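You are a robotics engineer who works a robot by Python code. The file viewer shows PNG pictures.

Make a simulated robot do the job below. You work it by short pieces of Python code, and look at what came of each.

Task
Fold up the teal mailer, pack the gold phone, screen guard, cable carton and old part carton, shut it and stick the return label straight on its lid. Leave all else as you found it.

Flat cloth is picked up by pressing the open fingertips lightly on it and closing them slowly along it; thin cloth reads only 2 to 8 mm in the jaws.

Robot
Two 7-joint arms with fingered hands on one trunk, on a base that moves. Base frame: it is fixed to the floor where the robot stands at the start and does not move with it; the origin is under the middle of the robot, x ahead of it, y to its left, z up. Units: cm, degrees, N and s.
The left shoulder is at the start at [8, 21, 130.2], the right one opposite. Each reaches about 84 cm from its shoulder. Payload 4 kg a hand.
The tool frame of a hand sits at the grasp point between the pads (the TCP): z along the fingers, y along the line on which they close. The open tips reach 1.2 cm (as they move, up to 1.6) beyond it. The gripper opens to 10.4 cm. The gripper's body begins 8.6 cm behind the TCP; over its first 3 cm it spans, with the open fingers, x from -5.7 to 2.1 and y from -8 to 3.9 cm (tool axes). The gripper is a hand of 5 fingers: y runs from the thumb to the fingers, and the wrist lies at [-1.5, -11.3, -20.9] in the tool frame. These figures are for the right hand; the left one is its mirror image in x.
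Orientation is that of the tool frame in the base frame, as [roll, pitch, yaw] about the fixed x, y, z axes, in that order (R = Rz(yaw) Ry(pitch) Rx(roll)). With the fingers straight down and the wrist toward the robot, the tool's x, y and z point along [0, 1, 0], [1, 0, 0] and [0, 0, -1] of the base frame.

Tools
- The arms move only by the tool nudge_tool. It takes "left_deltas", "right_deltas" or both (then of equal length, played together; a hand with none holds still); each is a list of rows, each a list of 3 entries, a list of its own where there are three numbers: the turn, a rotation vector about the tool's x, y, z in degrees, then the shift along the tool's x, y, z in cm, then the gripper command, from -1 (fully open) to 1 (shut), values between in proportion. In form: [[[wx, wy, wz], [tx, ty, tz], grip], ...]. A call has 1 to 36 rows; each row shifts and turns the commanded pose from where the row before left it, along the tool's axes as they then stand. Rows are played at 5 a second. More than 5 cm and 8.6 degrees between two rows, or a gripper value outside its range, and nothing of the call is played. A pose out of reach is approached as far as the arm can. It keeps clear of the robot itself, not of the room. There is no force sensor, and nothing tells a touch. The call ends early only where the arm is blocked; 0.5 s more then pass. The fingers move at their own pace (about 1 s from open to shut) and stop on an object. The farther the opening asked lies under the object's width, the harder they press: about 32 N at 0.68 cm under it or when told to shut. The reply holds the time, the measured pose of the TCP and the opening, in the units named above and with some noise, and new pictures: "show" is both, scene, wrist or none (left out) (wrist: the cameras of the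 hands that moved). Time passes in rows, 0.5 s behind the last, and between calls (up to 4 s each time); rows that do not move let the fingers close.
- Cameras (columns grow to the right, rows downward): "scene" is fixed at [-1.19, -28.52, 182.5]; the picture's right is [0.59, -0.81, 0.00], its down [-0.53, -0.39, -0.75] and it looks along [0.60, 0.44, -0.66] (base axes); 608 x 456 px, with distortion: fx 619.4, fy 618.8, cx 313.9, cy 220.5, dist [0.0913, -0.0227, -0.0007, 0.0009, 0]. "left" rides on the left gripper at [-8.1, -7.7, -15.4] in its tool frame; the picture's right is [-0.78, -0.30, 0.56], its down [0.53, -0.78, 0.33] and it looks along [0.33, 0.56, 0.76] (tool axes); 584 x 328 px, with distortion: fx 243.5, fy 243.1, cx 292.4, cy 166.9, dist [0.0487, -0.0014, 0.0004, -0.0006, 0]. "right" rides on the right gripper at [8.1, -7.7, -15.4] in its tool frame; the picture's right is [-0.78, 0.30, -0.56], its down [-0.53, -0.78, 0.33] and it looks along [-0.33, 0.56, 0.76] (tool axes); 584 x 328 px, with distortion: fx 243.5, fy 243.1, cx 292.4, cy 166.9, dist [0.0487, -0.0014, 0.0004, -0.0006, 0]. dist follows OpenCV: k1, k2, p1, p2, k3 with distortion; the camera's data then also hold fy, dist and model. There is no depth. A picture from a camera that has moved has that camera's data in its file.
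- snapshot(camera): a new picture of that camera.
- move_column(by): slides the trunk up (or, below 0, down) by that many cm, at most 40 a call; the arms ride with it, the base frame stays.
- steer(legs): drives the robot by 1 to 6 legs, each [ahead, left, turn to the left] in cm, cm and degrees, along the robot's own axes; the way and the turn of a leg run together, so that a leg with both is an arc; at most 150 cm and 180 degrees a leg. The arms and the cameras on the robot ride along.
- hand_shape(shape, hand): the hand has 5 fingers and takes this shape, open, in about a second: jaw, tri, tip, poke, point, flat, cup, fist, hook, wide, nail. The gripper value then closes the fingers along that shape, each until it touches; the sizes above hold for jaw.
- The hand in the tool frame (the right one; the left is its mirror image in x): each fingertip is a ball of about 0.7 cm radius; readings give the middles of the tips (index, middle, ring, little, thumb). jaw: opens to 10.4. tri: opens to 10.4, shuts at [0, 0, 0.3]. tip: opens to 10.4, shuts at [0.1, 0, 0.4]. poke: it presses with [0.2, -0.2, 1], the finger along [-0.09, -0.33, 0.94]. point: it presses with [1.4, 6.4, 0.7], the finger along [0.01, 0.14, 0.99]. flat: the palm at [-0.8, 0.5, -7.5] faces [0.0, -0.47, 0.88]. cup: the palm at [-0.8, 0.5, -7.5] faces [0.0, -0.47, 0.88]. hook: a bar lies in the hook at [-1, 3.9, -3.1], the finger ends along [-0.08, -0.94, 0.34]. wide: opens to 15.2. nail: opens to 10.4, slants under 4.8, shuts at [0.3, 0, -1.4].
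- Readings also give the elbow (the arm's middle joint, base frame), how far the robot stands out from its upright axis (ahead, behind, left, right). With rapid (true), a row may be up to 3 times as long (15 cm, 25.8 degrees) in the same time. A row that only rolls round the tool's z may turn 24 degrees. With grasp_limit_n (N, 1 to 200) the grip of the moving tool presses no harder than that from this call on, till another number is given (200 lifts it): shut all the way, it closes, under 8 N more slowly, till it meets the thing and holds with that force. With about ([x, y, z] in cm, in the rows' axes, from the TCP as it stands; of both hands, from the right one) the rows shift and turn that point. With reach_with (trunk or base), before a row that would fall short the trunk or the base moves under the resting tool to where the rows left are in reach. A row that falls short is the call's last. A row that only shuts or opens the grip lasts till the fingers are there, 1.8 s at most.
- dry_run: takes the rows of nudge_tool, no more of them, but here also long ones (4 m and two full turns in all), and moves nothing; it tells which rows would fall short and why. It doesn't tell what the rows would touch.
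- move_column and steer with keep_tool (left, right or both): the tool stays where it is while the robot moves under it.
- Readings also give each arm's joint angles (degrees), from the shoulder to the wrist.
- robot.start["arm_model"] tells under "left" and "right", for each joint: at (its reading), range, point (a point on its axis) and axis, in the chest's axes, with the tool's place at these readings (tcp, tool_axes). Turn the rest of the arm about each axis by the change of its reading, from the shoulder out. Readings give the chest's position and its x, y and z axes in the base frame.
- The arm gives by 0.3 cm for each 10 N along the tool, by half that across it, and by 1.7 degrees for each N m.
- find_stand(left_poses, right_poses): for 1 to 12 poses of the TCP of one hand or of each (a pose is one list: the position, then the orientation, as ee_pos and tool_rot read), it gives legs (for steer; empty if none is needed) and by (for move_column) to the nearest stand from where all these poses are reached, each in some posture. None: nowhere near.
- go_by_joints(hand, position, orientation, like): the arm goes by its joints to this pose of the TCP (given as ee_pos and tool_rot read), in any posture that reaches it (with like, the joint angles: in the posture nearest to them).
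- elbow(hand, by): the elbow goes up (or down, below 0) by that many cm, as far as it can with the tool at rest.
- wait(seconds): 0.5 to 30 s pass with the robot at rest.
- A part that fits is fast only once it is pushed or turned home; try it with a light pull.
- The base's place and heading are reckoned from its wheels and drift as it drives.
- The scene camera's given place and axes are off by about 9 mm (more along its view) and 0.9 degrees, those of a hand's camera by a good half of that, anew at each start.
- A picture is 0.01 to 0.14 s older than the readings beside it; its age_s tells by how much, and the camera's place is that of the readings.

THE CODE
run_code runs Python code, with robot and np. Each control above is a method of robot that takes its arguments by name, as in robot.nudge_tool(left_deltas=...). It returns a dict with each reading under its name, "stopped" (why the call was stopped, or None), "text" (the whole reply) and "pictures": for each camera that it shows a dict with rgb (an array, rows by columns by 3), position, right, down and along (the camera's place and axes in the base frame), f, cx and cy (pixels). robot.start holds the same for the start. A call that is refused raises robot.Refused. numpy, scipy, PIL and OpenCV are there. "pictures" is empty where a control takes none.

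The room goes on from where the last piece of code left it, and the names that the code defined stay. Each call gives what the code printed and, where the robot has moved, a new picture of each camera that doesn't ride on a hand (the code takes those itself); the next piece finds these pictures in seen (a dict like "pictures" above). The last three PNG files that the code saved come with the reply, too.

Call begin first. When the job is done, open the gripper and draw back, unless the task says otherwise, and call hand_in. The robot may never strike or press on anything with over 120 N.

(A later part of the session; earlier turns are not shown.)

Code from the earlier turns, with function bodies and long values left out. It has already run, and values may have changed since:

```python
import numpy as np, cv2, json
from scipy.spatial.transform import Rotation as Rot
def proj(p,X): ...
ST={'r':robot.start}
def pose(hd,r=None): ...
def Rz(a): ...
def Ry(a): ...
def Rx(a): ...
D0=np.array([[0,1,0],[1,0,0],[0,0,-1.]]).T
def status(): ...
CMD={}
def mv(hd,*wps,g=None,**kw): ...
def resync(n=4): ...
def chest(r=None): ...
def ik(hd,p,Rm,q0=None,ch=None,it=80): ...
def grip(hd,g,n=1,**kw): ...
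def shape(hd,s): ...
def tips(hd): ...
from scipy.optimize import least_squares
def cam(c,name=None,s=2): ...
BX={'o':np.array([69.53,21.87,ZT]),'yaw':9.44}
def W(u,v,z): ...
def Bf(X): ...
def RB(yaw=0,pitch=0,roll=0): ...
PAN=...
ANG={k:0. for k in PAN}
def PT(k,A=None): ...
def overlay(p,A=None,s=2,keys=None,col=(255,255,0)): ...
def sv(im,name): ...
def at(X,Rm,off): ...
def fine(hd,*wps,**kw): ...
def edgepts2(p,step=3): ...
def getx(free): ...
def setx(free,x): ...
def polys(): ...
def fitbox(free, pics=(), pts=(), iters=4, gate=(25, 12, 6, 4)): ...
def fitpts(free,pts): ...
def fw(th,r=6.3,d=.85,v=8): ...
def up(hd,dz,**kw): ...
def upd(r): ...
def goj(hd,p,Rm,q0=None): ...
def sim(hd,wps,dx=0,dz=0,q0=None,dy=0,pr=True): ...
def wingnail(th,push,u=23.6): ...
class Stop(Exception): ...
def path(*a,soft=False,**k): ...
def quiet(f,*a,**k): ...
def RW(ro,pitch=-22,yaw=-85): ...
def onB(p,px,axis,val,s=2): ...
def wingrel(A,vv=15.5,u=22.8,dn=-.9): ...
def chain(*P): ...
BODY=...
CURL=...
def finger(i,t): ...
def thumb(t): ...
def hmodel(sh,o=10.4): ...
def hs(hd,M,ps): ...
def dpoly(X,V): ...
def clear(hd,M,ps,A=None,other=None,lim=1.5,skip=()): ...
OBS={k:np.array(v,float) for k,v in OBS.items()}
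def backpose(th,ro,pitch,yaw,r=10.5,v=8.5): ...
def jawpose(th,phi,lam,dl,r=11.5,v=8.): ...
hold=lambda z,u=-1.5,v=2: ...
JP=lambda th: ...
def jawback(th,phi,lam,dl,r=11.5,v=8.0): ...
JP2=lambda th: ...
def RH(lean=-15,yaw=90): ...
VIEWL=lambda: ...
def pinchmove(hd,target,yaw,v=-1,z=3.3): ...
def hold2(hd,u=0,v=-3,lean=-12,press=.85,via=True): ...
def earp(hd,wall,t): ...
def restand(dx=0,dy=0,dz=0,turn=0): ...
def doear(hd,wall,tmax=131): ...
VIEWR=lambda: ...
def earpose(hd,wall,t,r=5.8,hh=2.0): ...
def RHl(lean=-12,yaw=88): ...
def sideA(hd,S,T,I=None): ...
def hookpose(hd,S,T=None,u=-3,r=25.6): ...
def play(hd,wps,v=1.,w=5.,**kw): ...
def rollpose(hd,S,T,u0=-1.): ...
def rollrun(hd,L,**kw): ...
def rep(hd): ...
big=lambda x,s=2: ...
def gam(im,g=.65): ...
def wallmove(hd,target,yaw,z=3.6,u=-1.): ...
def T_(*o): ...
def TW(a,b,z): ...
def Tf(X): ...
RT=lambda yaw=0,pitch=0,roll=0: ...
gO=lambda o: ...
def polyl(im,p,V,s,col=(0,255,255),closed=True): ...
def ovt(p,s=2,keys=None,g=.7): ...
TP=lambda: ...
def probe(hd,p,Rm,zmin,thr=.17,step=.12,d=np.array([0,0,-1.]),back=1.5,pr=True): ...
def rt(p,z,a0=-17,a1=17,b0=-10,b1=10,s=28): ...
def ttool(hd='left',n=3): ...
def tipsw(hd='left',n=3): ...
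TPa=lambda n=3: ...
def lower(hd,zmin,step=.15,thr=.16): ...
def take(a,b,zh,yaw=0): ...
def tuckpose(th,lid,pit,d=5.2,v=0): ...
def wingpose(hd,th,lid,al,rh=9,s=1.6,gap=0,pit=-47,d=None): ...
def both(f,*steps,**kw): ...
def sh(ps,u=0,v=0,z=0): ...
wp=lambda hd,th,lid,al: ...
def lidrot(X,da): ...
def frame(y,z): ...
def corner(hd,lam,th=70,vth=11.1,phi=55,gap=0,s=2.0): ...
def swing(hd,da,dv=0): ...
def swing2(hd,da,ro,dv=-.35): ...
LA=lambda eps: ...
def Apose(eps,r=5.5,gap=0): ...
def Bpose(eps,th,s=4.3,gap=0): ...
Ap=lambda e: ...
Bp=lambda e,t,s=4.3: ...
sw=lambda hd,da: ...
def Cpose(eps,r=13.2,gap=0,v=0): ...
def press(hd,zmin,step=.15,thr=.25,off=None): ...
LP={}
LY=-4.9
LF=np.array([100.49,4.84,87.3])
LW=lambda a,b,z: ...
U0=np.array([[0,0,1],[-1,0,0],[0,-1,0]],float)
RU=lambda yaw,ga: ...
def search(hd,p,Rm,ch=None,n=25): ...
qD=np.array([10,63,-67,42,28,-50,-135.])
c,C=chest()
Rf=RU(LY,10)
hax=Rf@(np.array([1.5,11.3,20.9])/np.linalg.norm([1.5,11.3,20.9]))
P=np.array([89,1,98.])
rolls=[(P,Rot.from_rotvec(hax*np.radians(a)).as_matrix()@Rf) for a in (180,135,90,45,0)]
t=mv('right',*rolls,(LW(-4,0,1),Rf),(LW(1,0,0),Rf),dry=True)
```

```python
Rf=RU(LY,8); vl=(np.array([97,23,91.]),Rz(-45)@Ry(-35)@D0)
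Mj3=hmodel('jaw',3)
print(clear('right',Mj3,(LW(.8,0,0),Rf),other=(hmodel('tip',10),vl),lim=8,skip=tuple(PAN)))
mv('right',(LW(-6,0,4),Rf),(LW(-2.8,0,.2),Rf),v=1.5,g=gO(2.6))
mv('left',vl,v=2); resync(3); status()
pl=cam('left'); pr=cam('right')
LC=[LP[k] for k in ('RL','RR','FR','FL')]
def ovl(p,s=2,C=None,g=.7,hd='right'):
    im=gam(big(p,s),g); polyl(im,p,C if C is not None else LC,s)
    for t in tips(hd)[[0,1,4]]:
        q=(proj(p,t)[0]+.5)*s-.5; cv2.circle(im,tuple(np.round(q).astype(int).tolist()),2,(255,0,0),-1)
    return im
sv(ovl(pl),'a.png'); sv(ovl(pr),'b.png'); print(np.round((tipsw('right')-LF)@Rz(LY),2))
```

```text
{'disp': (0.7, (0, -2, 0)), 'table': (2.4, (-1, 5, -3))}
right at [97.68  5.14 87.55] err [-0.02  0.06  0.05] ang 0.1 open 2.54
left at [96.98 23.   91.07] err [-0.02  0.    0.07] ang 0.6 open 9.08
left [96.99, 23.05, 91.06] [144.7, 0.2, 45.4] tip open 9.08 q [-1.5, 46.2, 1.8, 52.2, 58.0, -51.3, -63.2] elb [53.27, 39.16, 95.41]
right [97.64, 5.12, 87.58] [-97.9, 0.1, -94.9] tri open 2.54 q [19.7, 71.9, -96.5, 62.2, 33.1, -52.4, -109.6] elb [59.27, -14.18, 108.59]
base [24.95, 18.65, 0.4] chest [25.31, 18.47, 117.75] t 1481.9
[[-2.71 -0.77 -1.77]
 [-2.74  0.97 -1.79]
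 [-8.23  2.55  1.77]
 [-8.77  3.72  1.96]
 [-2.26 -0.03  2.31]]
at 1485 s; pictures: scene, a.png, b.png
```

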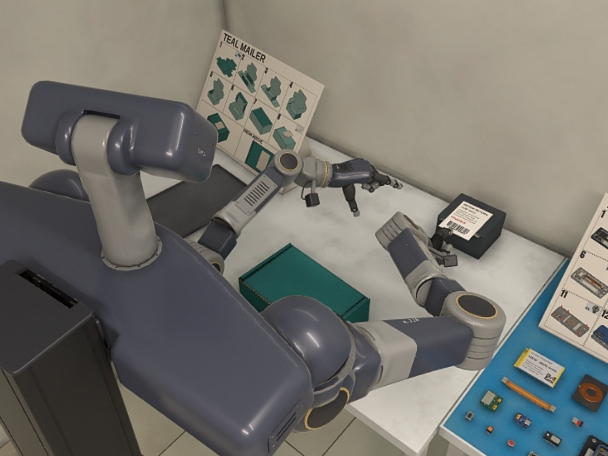

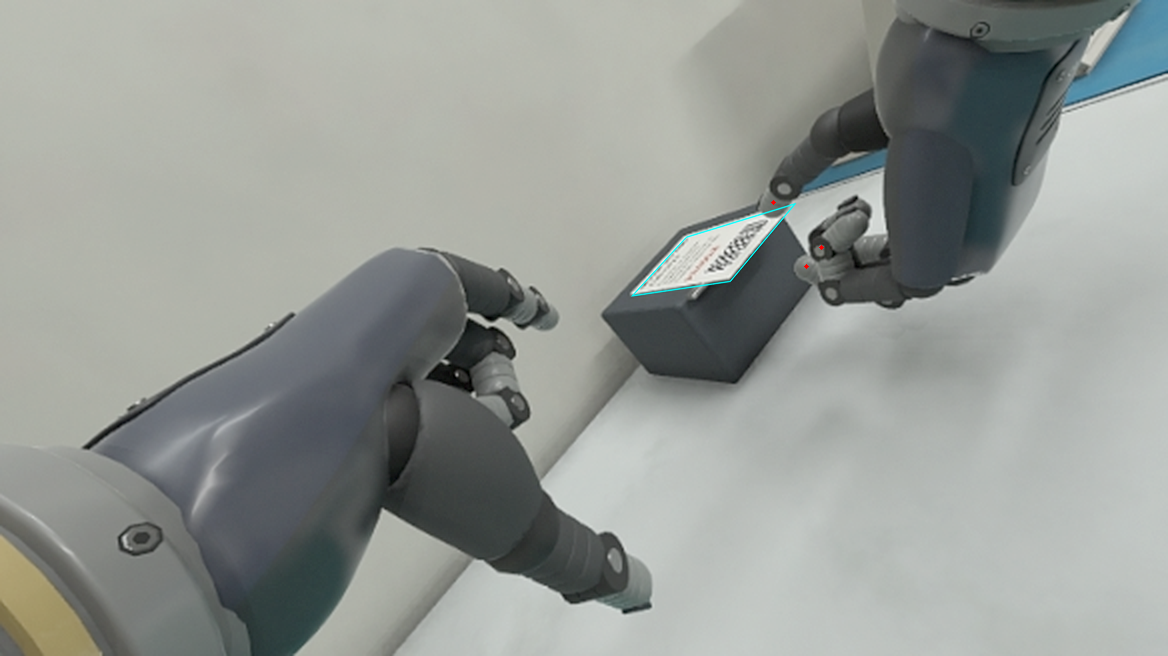

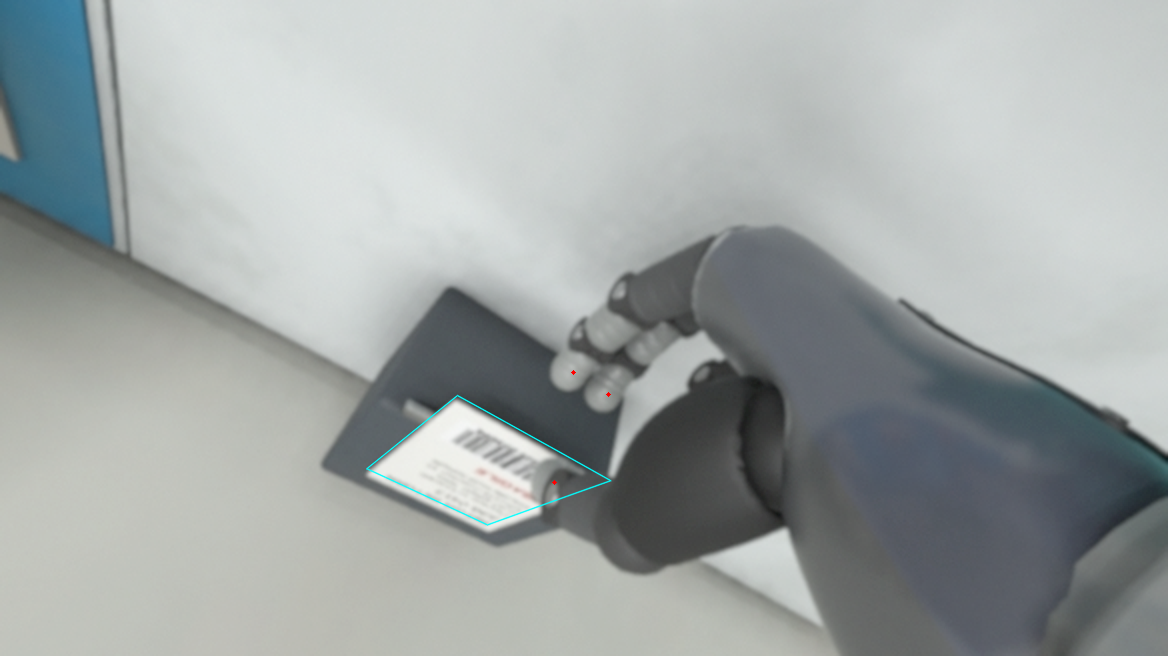

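```python
Rf=RU(LY,4)
fine('right',(LW(-1.5,0,.15),Rf),(LW(.8,0,.15),Rf),v=.6)
grip('right',gO(1.0),2,grasp_limit_n=8)
pl0=cam('left'); pr0=cam('right')
grip('right',1,1,grasp_limit_n=8); resync(2); print(ST['r']['right_opening'],np.round((tipsw('right')-LF)@Rz(LY),2)[[0,1,4]])
pl=cam('left'); pr=cam('right')
sv(np.hstack([ovl(p,5)[350:1000,1450:2250] for p in (pl0,pl)]),'a.png'); sv(ovl(pr),'b.png')
```

```text
right at [101.28   4.75  87.56] err [-0.01 -0.02  0.11] ang 0.2 open 2.54
0.02 [[ 1.23 -0.84 -0.29]
 [ 1.26  0.9  -0.25]
 [ 1.25 -0.04  0.86]]
at 1496 s; pictures: scene, a.png, b.png
```

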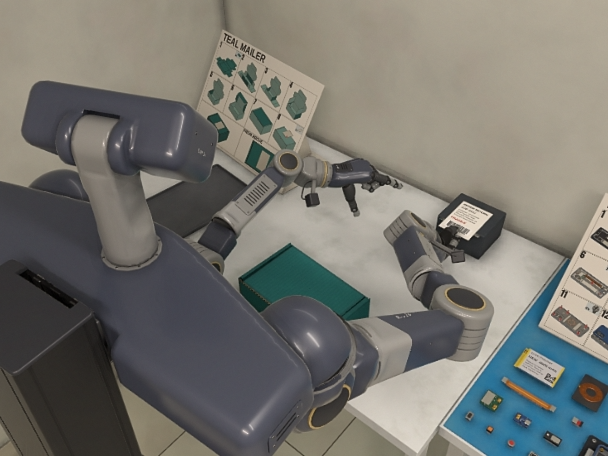

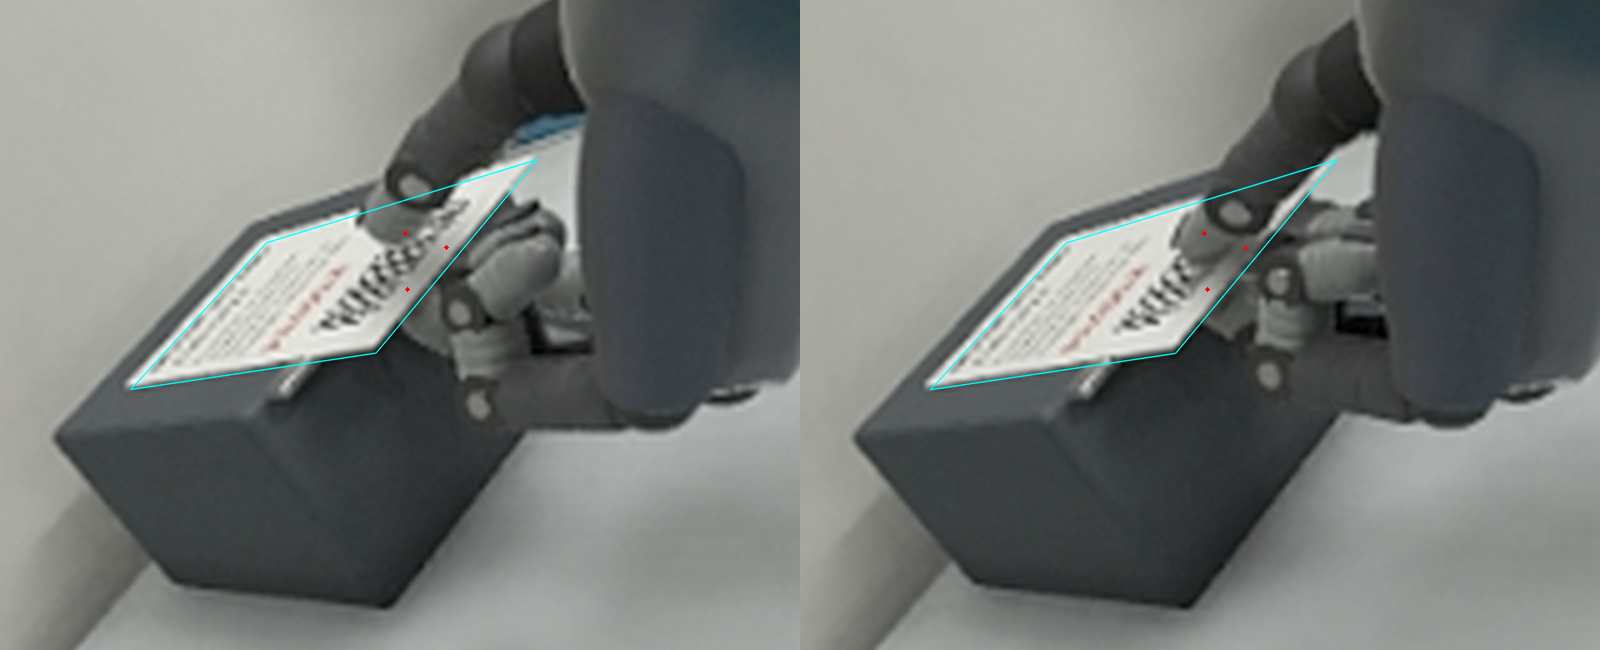

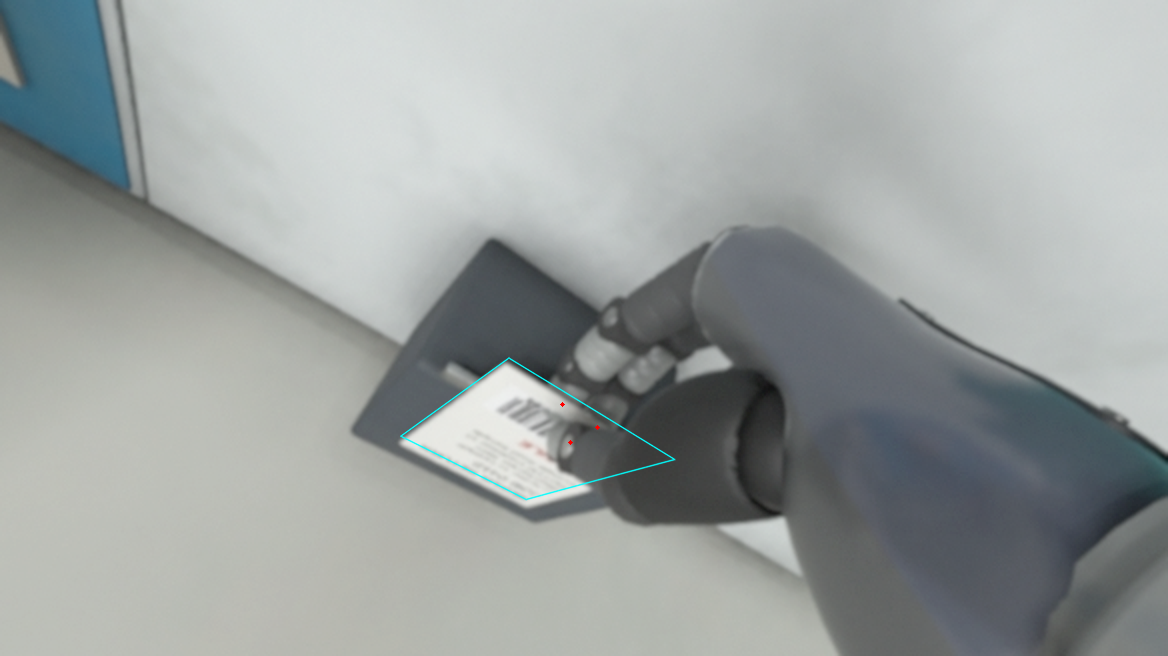

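```python
grip('right',1,1,grasp_limit_n=15)
PG=(CMD['right'][0].copy(),CMD['right'][1].copy())
LT=[(c_+[0,0,.22]-PG[0])@PG[1] for c_ in LC]  # label corners in the tool frame
def rotabout(ps,X,ax,a):
    Q=Rot.from_rotvec(np.array(ax)*np.radians(a)).as_matrix(); return (X+Q@(ps[0]-X),Q@ps[1])
peel=lambda a:rotabout(PG,LW(11.45,0,.2),Rz(LY)[:,1],a)
mv('right',peel(2),peel(5),v=.15); upd(robot.wait(seconds=.5))
lab=lambda:[pose('right')[0]+pose('right')[1]@c_ for c_ in LT]
pl=cam('left'); pr=cam('right')
sv(ovl(pl,5,lab())[250:1000,1450:2250],'a.png'); sv(ovl(pr,2,lab()),'b.png'); print(ST['r']['right_opening'])
```

```text
right at [101.3    4.74  88.41] err [-0.19  0.04 -0.15] ang 0.6 open 0.02
0.02
at 1501 s; pictures: scene, a.png, b.png
```

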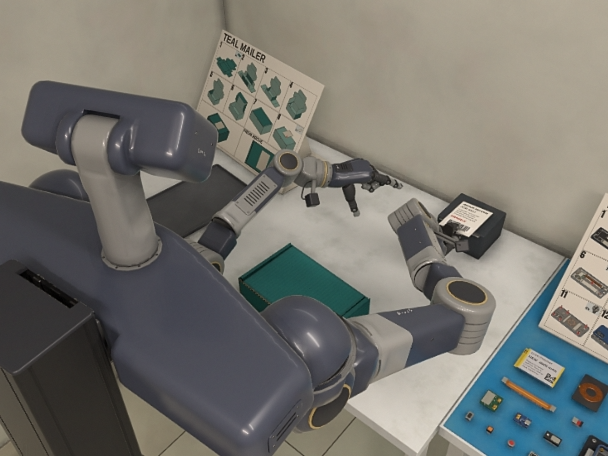

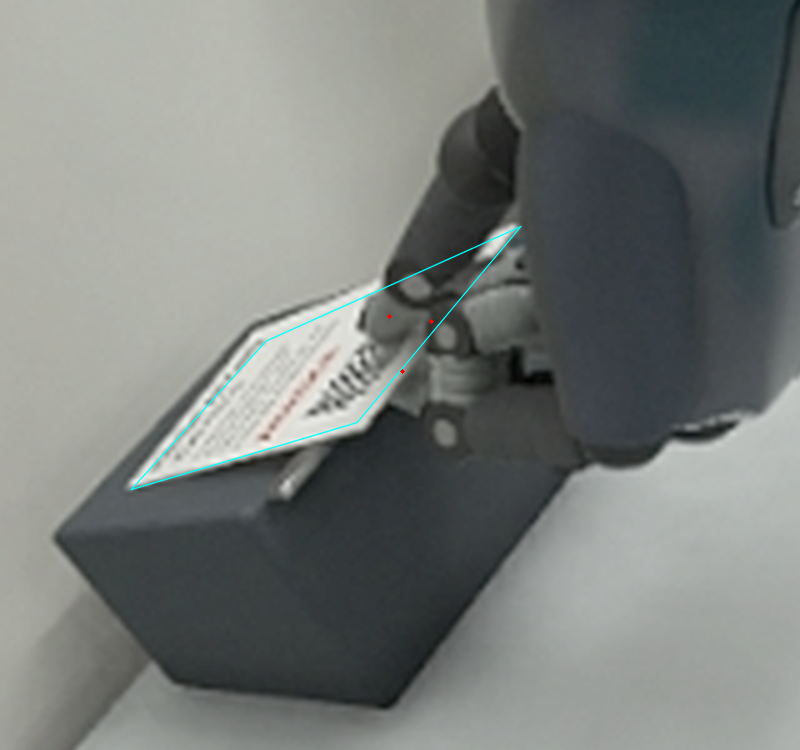

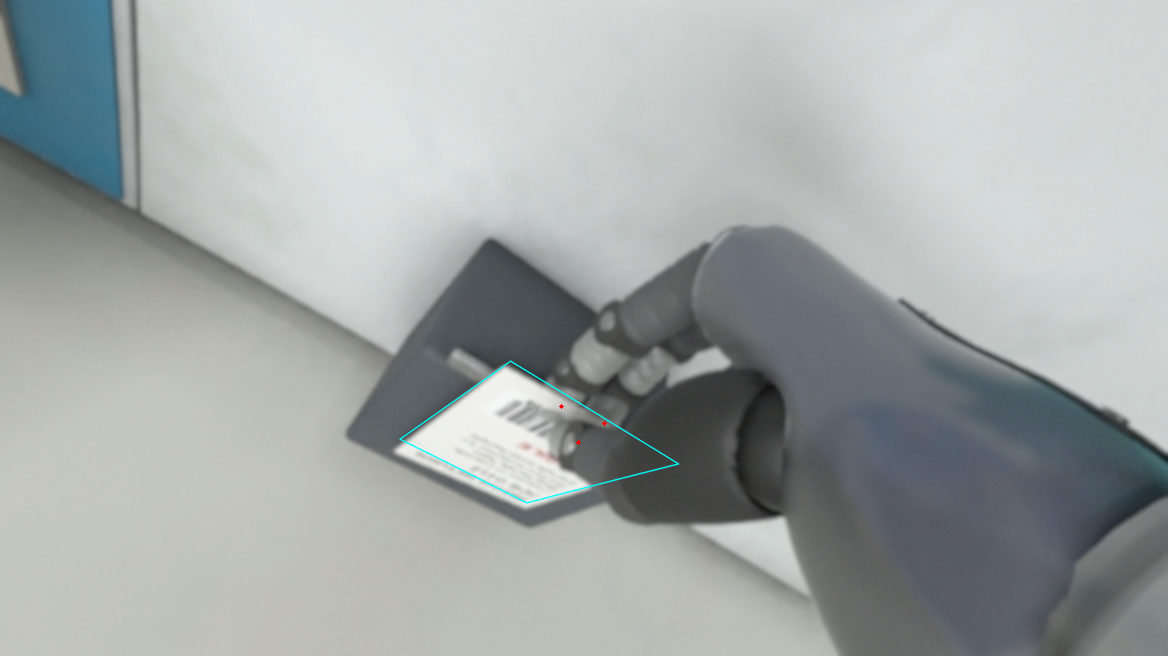

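```python
up('right',2,v=.3); upd(robot.wait(seconds=.5)); pl1=cam('left')
mv('right',(LW(-3,0,5),RU(LY,9)),(LW(-12,0,6),RU(LY,9)),v=1)
mv('left',(np.array([92,22,98.]),Rz(-35)@Ry(-5)@D0),v=2); resync(3)
pl=cam('left'); pr=cam('right')
sv(ovl(pl,2,lab()),'a.png'); sv(ovl(pr,2,lab()),'b.png'); sv(gam(big(pl1,4),.7)[200:900,1100:1900],'c.png'); print(ST['r']['right_opening']); status()
```

```text
right at [101.42   4.81  90.34] err [-0.07  0.11 -0.22] ang 0.5 open 0.02
right at [88.52  5.89 93.1 ] err [-0.01  0.02 -0.2 ] ang 0.5 open 0.02
left at [92.25 21.79 97.99] err [ 0.25 -0.21 -0.01] ang 0.4 open 9.08
0.02
left [92.27, 21.8, 98.0] [175.1, 0.0, 54.5] tip open 9.08 q [-5.4, 60.7, -10.0, 59.8, 23.6, -79.8, -17.9] elb [58.1, 37.63, 101.65]
right [88.5, 6.0, 93.17] [-98.6, -0.3, -94.5] tri open 0.02 q [29.2, 76.5, -97.6, 90.2, 32.5, -69.2, -101.3] elb [57.34, -18.26, 110.9]
base [24.95, 18.65, 0.4] chest [25.33, 18.53, 117.83] t 1513.0
at 1513 s; pictures: scene, a.png, b.png, c.png
```

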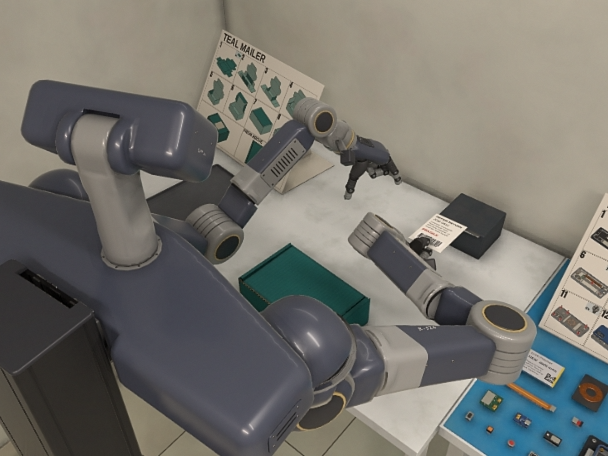

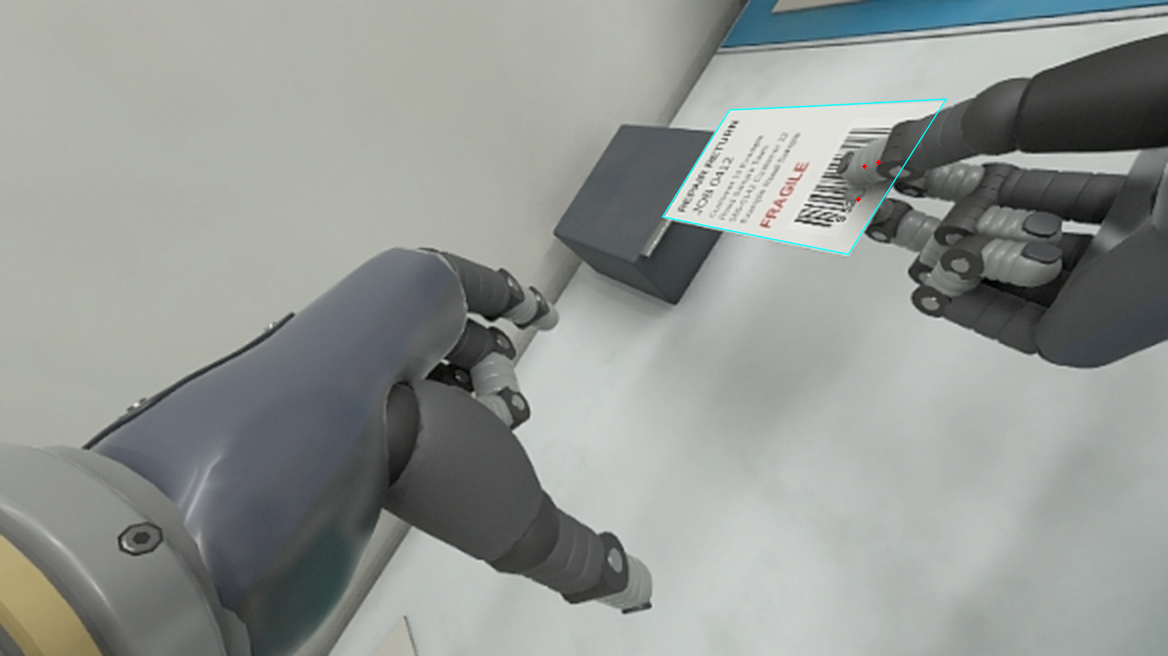

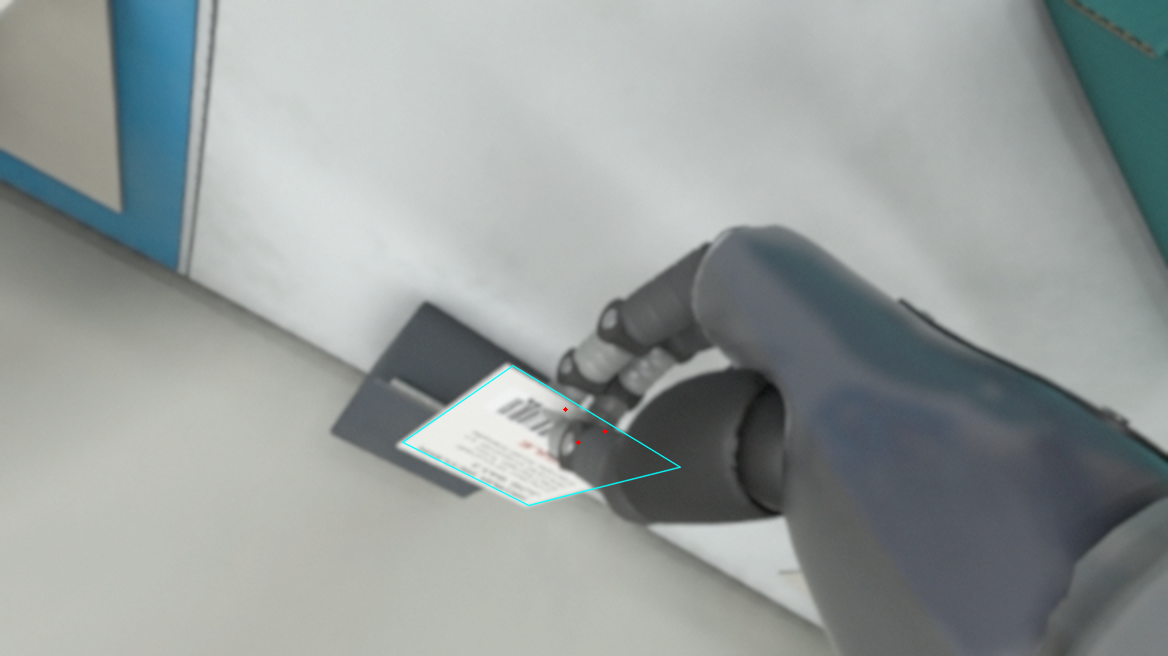

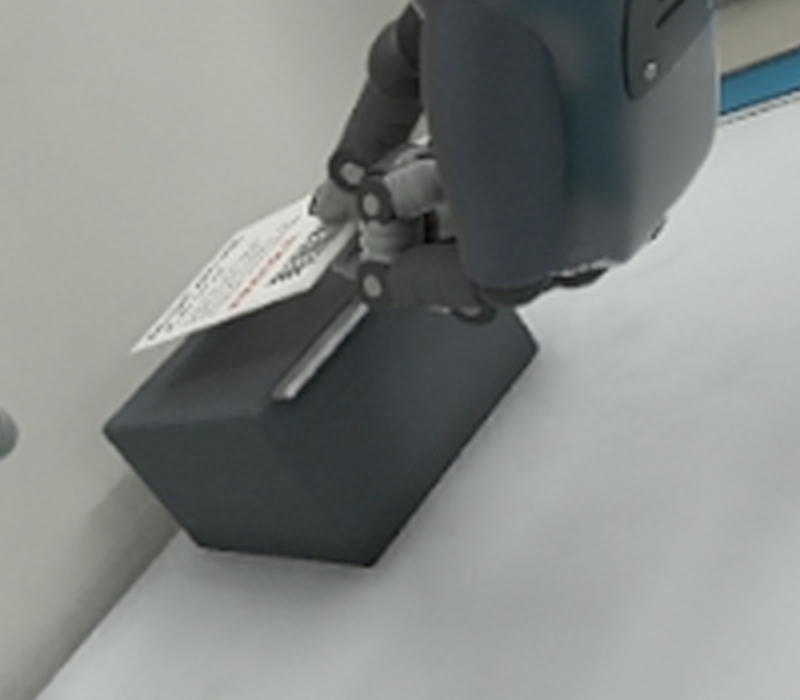

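```python
upd(robot.move_column(by=7)); resync(1); status()
r=upd(robot.steer(legs=[[-15,14,0]])); resync(2); status()
wl=[(W(0,24,20),RB(-55,-15))]; wr=[(W(-10,-9,19),RU(BX['yaw'],12))]
t=path(L=wl,R=wr,dry=True); print(t); assert t.startswith('every')
path(L=wl,R=wr,v=1.5); resync(2)
pl=cam('left'); pr=cam('right')
ANG.update(B=87,lid=95,tuck=90,WL=90,WR=90)
fitbox(['x','y','yaw'],[pl,pr])
K=['base','F','B','lid','SL','SR','TL','TR']
sv(gam(overlay(pl,keys=K),.7),'a.png'); sv(gam(overlay(pr,keys=K),.7),'b.png')
```

```text
left [92.24, 21.97, 105.05] [175.1, 0.0, 54.5] tip open 9.08 q [-4.9, 61.1, -11.0, 59.9, 24.4, -80.0, -17.4] elb [58.39, 37.84, 108.42]
right [88.56, 5.87, 100.07] [-98.7, -0.3, -94.6] tri open 0.02 q [29.3, 76.8, -97.5, 90.4, 32.8, -69.4, -101.4] elb [57.6, -18.72, 118.11]
base [24.95, 18.65, 0.4] chest [25.27, 18.49, 124.58] t 1517.5
left [77.15, 35.95, 105.03] [175.2, 0.1, 54.8] tip open 9.08 q [-4.6, 58.5, -11.3, 67.3, 23.7, -83.2, -15.5] elb [42.24, 51.96, 107.27]
right [73.61, 19.77, 100.26] [-98.9, 0.0, -94.4] tri open 0.02 q [31.3, 77.3, -97.6, 95.5, 31.7, -71.9, -99.4] elb [42.2, -5.37, 118.18]
base [9.64, 32.07, 0.5] chest [12.41, 32.15, 124.81] t 1521.1
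every row is in reach
left fingertips at the last pose, as now bent (base frame): [[72.4, 41.5, 101.3], [70.0, 48.4, 104.4], [71.2, 49.6, 105.1], [72.1, 50.4, 105.8], [67.4, 51.6, 98.3]]
right fingertips at the last pose, as now bent (base frame): [[55.2, 14.7, 98.4], [55.5, 16.5, 98.3], [49.2, 19.0, 100.8], [48.9, 20.2, 101.0], [55.5, 15.6, 99.4]]
left at [70.04 46.38 99.87] err [-0.03 -0.27 -0.18] ang 0.4 open 9.08
right at [55.06 15.49 99.07] err [-0.23 -0.    0.02] ang 0.4 open 0.02
{'x': 66.45, 'y': 22.47, 'yaw': -8.54} n [86, 51] med 0.47 pts []
at 1527 s; pictures: scene, a.png, b.png
```

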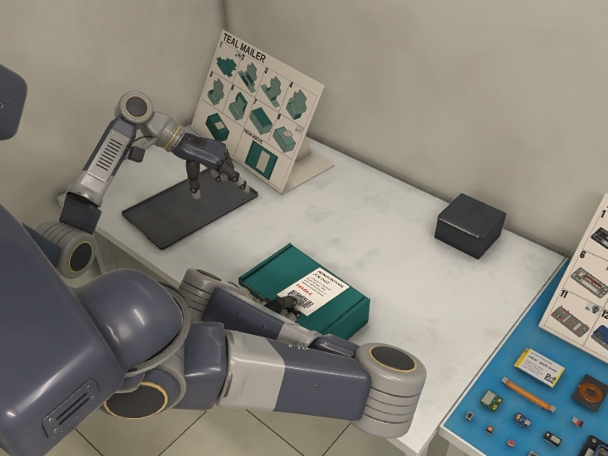

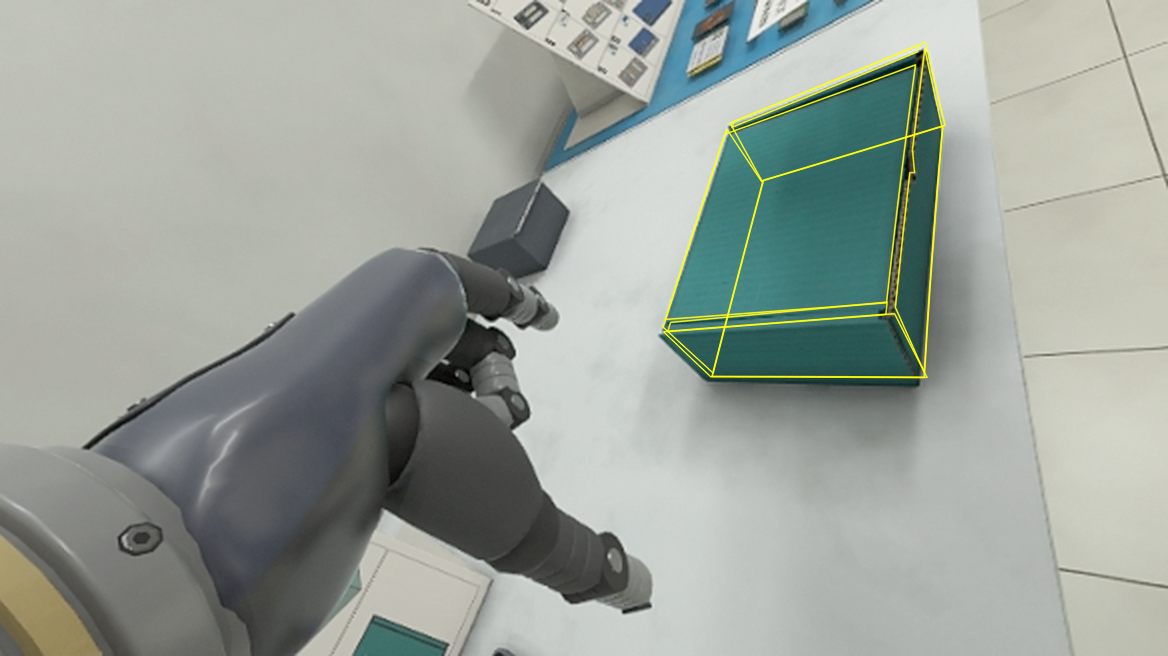

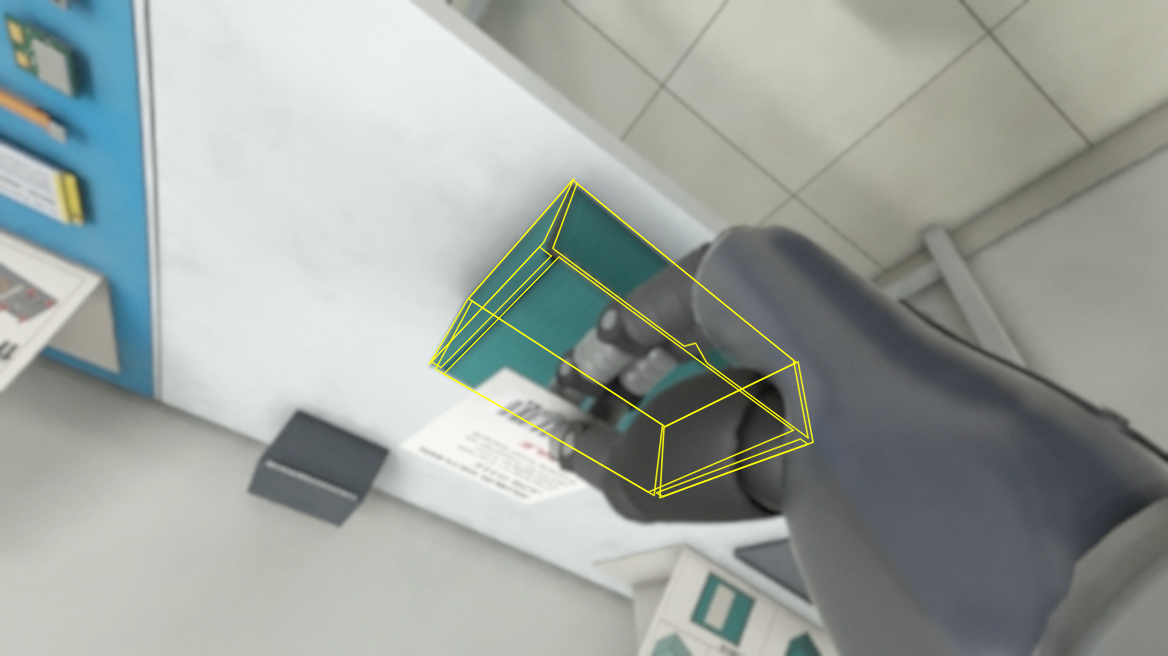

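```python
fitbox(['x','y','yaw'],[pl])
Mtri=np.array([s_ for s_ in CURL if s_[0]<-2]+finger(0,(.85,.6,.35))+finger(1,(-.85,.6,.35))+thumb((0,-.6,.3))+BODY,float)
LTm=np.array(LT); print(np.round(LTm,2))
def labpose(tau,hgt=0,du=0,dv=0,dyaw=0,roll=0):
    Rm=Rz(BX['yaw']+dyaw)@Rx(roll)@Ry(tau+4)@U0
    return at(W(6.1+du,dv,7.66+hgt),Rm,(LTm[0]+LTm[1])/2)
for tau in (10,12,14,16,18):
    ps=labpose(tau); print(tau,np.round(Bf(ps[0]),1),clear('right',Mtri,ps,lim=1.5,skip=('tuck','WL','WR')))
```

```text
{'x': 66.47, 'y': 23.18, 'yaw': -8.63} n [86] med 0.35 pts []
[[-3.84 -0.49 10.51]
 [ 3.74 -0.52 10.47]
 [ 3.73  0.2  -0.93]
 [-3.84  0.28 -0.95]]
10 [-4.2 -0.1  9.7] {'F': (-0.3, (-1, 3, -2)), 'lid': (-0.3, (-1, 3, -2))}
12 [-4.1 -0.1 10.1] {'F': (-0.2, (-1, 3, -3)), 'lid': (0.1, (-1, 3, -2))}
14 [-4.  -0.1 10.4] {'F': (0.1, (-1, 3, -3)), 'lid': (0.6, (-1, 3, -2))}
16 [-3.9 -0.1 10.8] {'F': (0.5, (-1, 3, -3)), 'lid': (1.1, (-1, 3, -2))}
18 [-3.8 -0.1 11.1] {'F': (0.9, (-1, 3, -3)), 'lid': (1.5, (-1, 3, -2))}
at 1527 s; pictures: none, as the robot has not moved
```

```python
BX['o'][1]=22.95
t=mv('right',labpose(14,5),labpose(17,1.2),labpose(17,0),sh(labpose(17),-4,0,0),dry=True); print(t); assert t.startswith('every')
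mv('right',labpose(14,5),v=1.2); fine('right',labpose(17,1.2),v=.7)
shape('left','point')
mv('left',(W(3,17,17),RB(-60,-8)),v=2); resync(3)
pl=cam('left'); pr=cam('right')
sv(ovl(pl,3,lab()),'a.png'); sv(gam(overlay(pl,s=3,keys=K),.7),'b.png'); status()
```

```text
every row is in reach
right fingertips at the last pose, as now bent (base frame): [[58.7, 23.3, 90.2], [58.9, 25.1, 90.1], [53.2, 27.6, 93.6], [52.9, 28.7, 93.9], [59.2, 24.1, 91.1]]
right at [62.52 23.56 95.19] err [ 0.05  0.05 -0.28] ang 0.4 open 0.02
right at [62.67 23.5  92.05] err [ 0.04  0.02 -0.15] ang 0.5 open 0.02
left at [71.81 39.39 97.18] err [-0.18  0.08  0.13] ang 0.3 open 9.59
left [71.79, 39.37, 97.18] [172.0, 0.1, 21.4] point open 9.59 q [4.0, 49.2, -8.6, 64.8, 46.7, -89.4, -56.6] elb [39.02, 55.43, 103.29]
right [62.57, 23.53, 92.13] [-111.0, -0.2, -98.3] tri open 0.02 q [26.6, 65.8, -101.9, 102.5, 30.2, -84.6, -88.4] elb [41.84, -2.69, 112.81]
base [9.64, 32.07, 0.5] chest [12.41, 32.22, 124.78] t 1539.1
at 1539 s; pictures: scene, a.png, b.png
```

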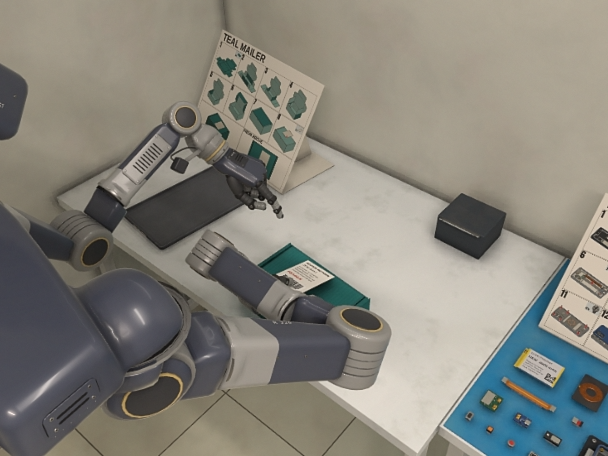

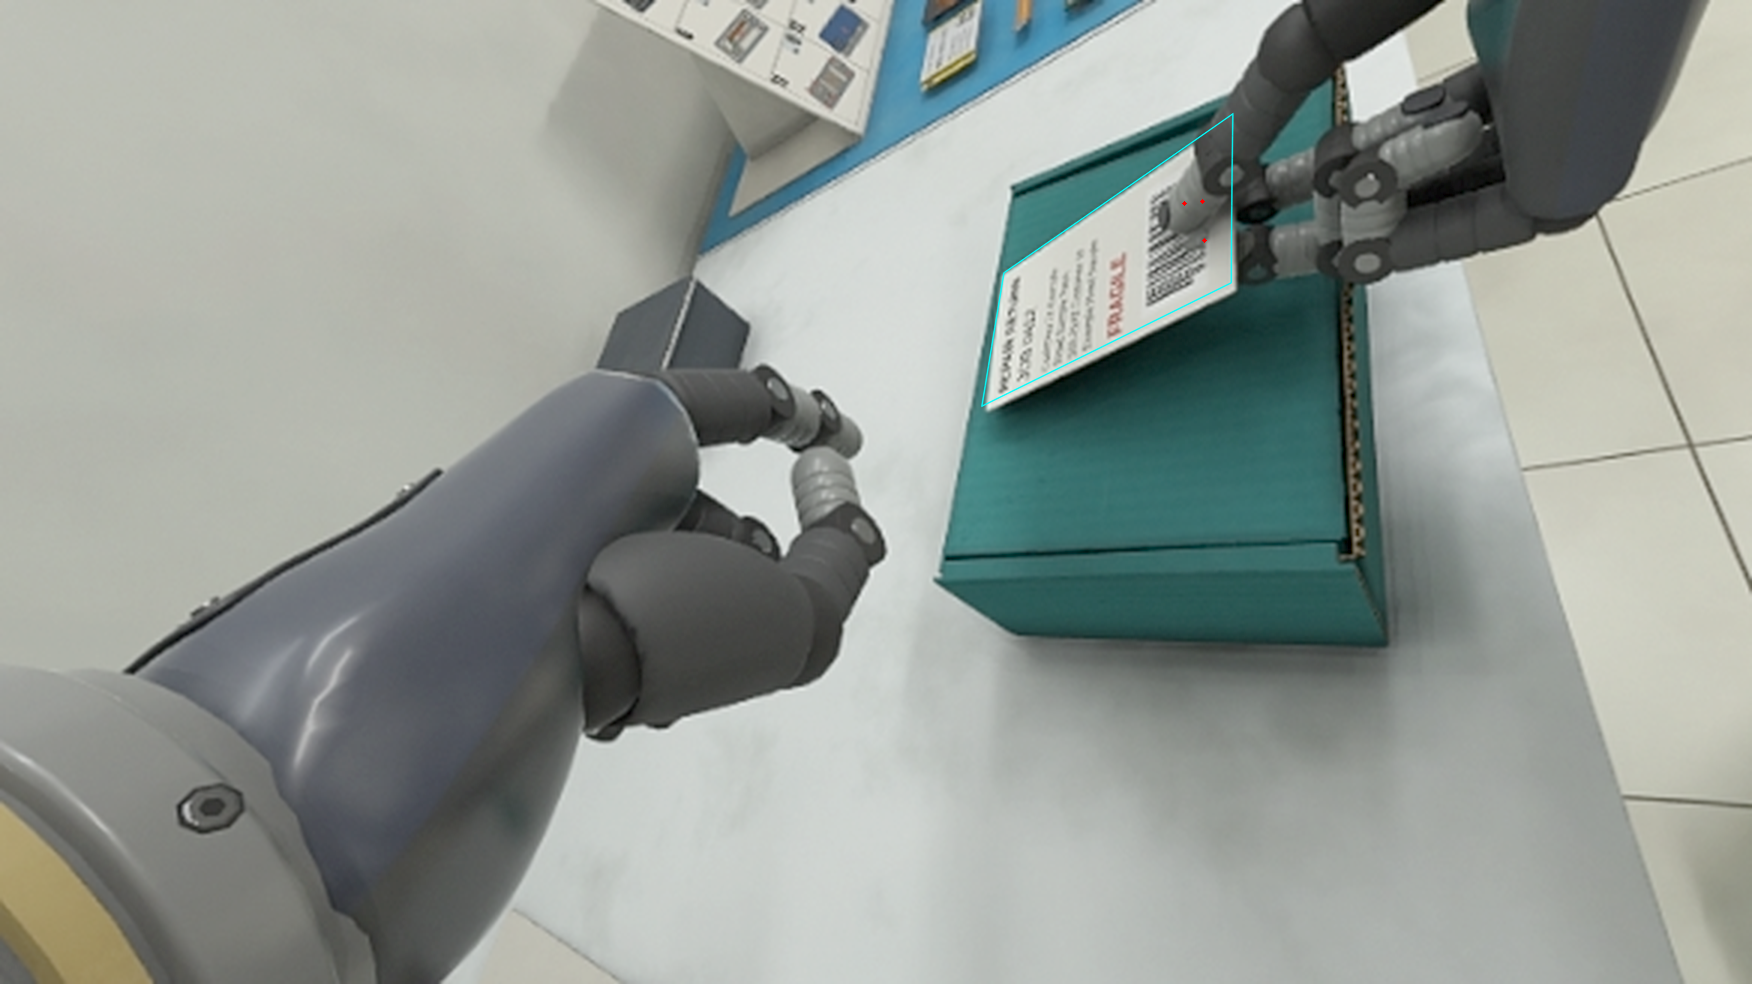

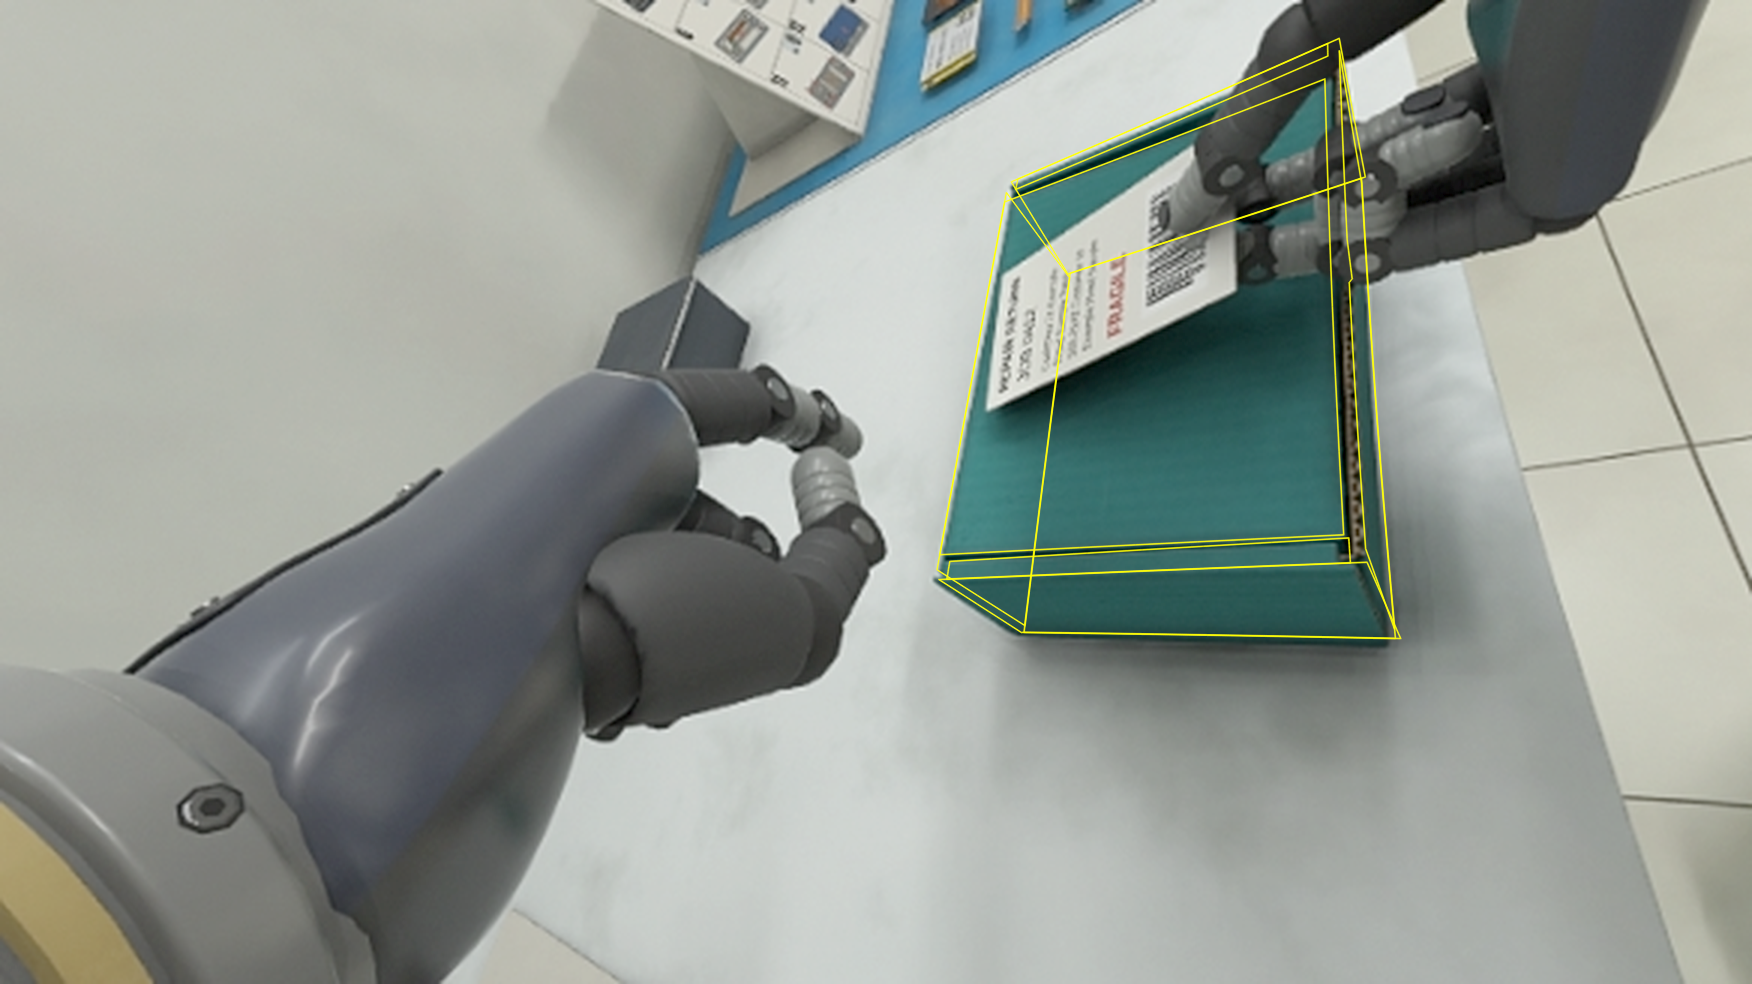

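```python
LV=[pl]
for v_ in [(W(9,15,15),RB(-75,0)),(W(9,21,10),RB(-60,-35))]:
    t=mv('left',v_,dry=True); print(t[:60])
    if not t.startswith('every'): continue
    mv('left',v_,v=2); resync(2); LV.append(cam('left'))
from scipy.ndimage import map_coordinates,gaussian_filter
LH=np.array([[5.725,3.79,0],[5.725,-3.79,0],[-5.725,-3.79,0],[-5.725,3.79,0]])
def lcorn(x): return W(*x[:3])+LH@(Rz(BX['yaw']+x[3])@Rx(x[5])@Ry(x[4])).T
def lx(C):
    C=np.array([Bf(c_) for c_ in C]); c=C.mean(0); e1=C[0]+C[1]-C[2]-C[3]; e1/=np.linalg.norm(e1); e2=C[0]+C[3]-C[1]-C[2]; e2/=np.linalg.norm(e2)
    return np.r_[c,np.degrees(np.arctan2(-e2[0],e2[1])),-np.degrees(np.arcsin(e1[2])),np.degrees(np.arcsin(e2[2]))]
def fitlabel(pics,x0,free=range(6),w=(4,2.5,2)):
    x=np.array(x0,float); free=list(free)
    for ww in w:
        obs=[]
        for p in pics:
            g=gaussian_filter(p['rgb'][...,0].astype(float),.5); C=lcorn(x); hi=np.percentile(g,99)
            for i in range(4):
                a,b=C[i],C[(i+1)%4]
                for t_ in np.linspace(.06,.94,24):
                    X=a+(b-a)*t_; q=proj(p,X)[0]; d=proj(p,X+(b-a)*.01)[0]-q; d/=np.linalg.norm(d); n=np.array([d[1],-d[0]])
                    if n@(q-proj(p,C.mean(0))[0])<0: n=-n
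                    ss=np.arange(-ww-1,ww+1.01,.25); pts=q+ss[:,None]*n
                    if pts.min()<1 or pts[:,0].max()>g.shape[1]-2 or pts[:,1].max()>g.shape[0]-2: continue
                    pr_=map_coordinates(g,[pts[:,1],pts[:,0]],order=1); gr=-np.gradient(pr_); k=gr[4:-4].argmax()+4
                    if pr_[k-4]<.62*hi or pr_[k-4]-pr_[k+4]<.33*hi: continue
                    s_=(gr[k-4:k+5].clip(0)*ss[k-4:k+5]).sum()/gr[k-4:k+5].clip(0).sum(); obs.append((p,i,t_,q+s_*n,n))
        def res(z):
            xx=x.copy(); xx[free]=z; C=lcorn(xx)
            return np.array([n@(proj(p,C[i]+(C[(i+1)%4]-C[i])*t_)[0]-q) for p,i,t_,q,n in obs])
        s=least_squares(res,x[free],loss='soft_l1',f_scale=.5); x[free]=s.x
    print('label u,v,z,yaw,tilt,roll',np.round(x,2),'n',len(obs),'med %.2f'%np.median(np.abs(s.fun))); return x
fitbox(['x','y','yaw'],LV)
x0=lx(lab()); print(np.round(x0,2)); xl=fitlabel(LV,x0); print(np.round([Bf(c_) for c_ in lcorn(xl)],2))
for p,n in zip(LV[1:],'ab'):
    im=gam(overlay(p,s=3,keys=K),.7); polyl(im,p,lcorn(xl),3,(255,0,255)); sv(im,n+'.png')
```

```text
left hand would fall short: row 3 (row 3: joint 4 at its end
every row is in reach
left fingertips at the last pose, as n
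left at [78.33 42.49 90.14] err [-0.19  0.13  0.09] ang 0.6 open 9.59
{'x': 66.48, 'y': 23.33, 'yaw': -8.83} n [100, 53] med 0.41 pts []
[ 0.6  -0.29 10.49  0.64 17.3  -0.64]
label u,v,z,yaw,tilt,roll [ 0.36  0.26 10.79  0.83 17.51 -2.33] n 121 med 0.24
[[ 5.77  4.05  8.92]
 [ 5.88 -3.52  9.23]
 [-5.04 -3.54 12.67]
 [-5.15  4.04 12.36]]
at 1542 s; pictures: scene, a.png
```

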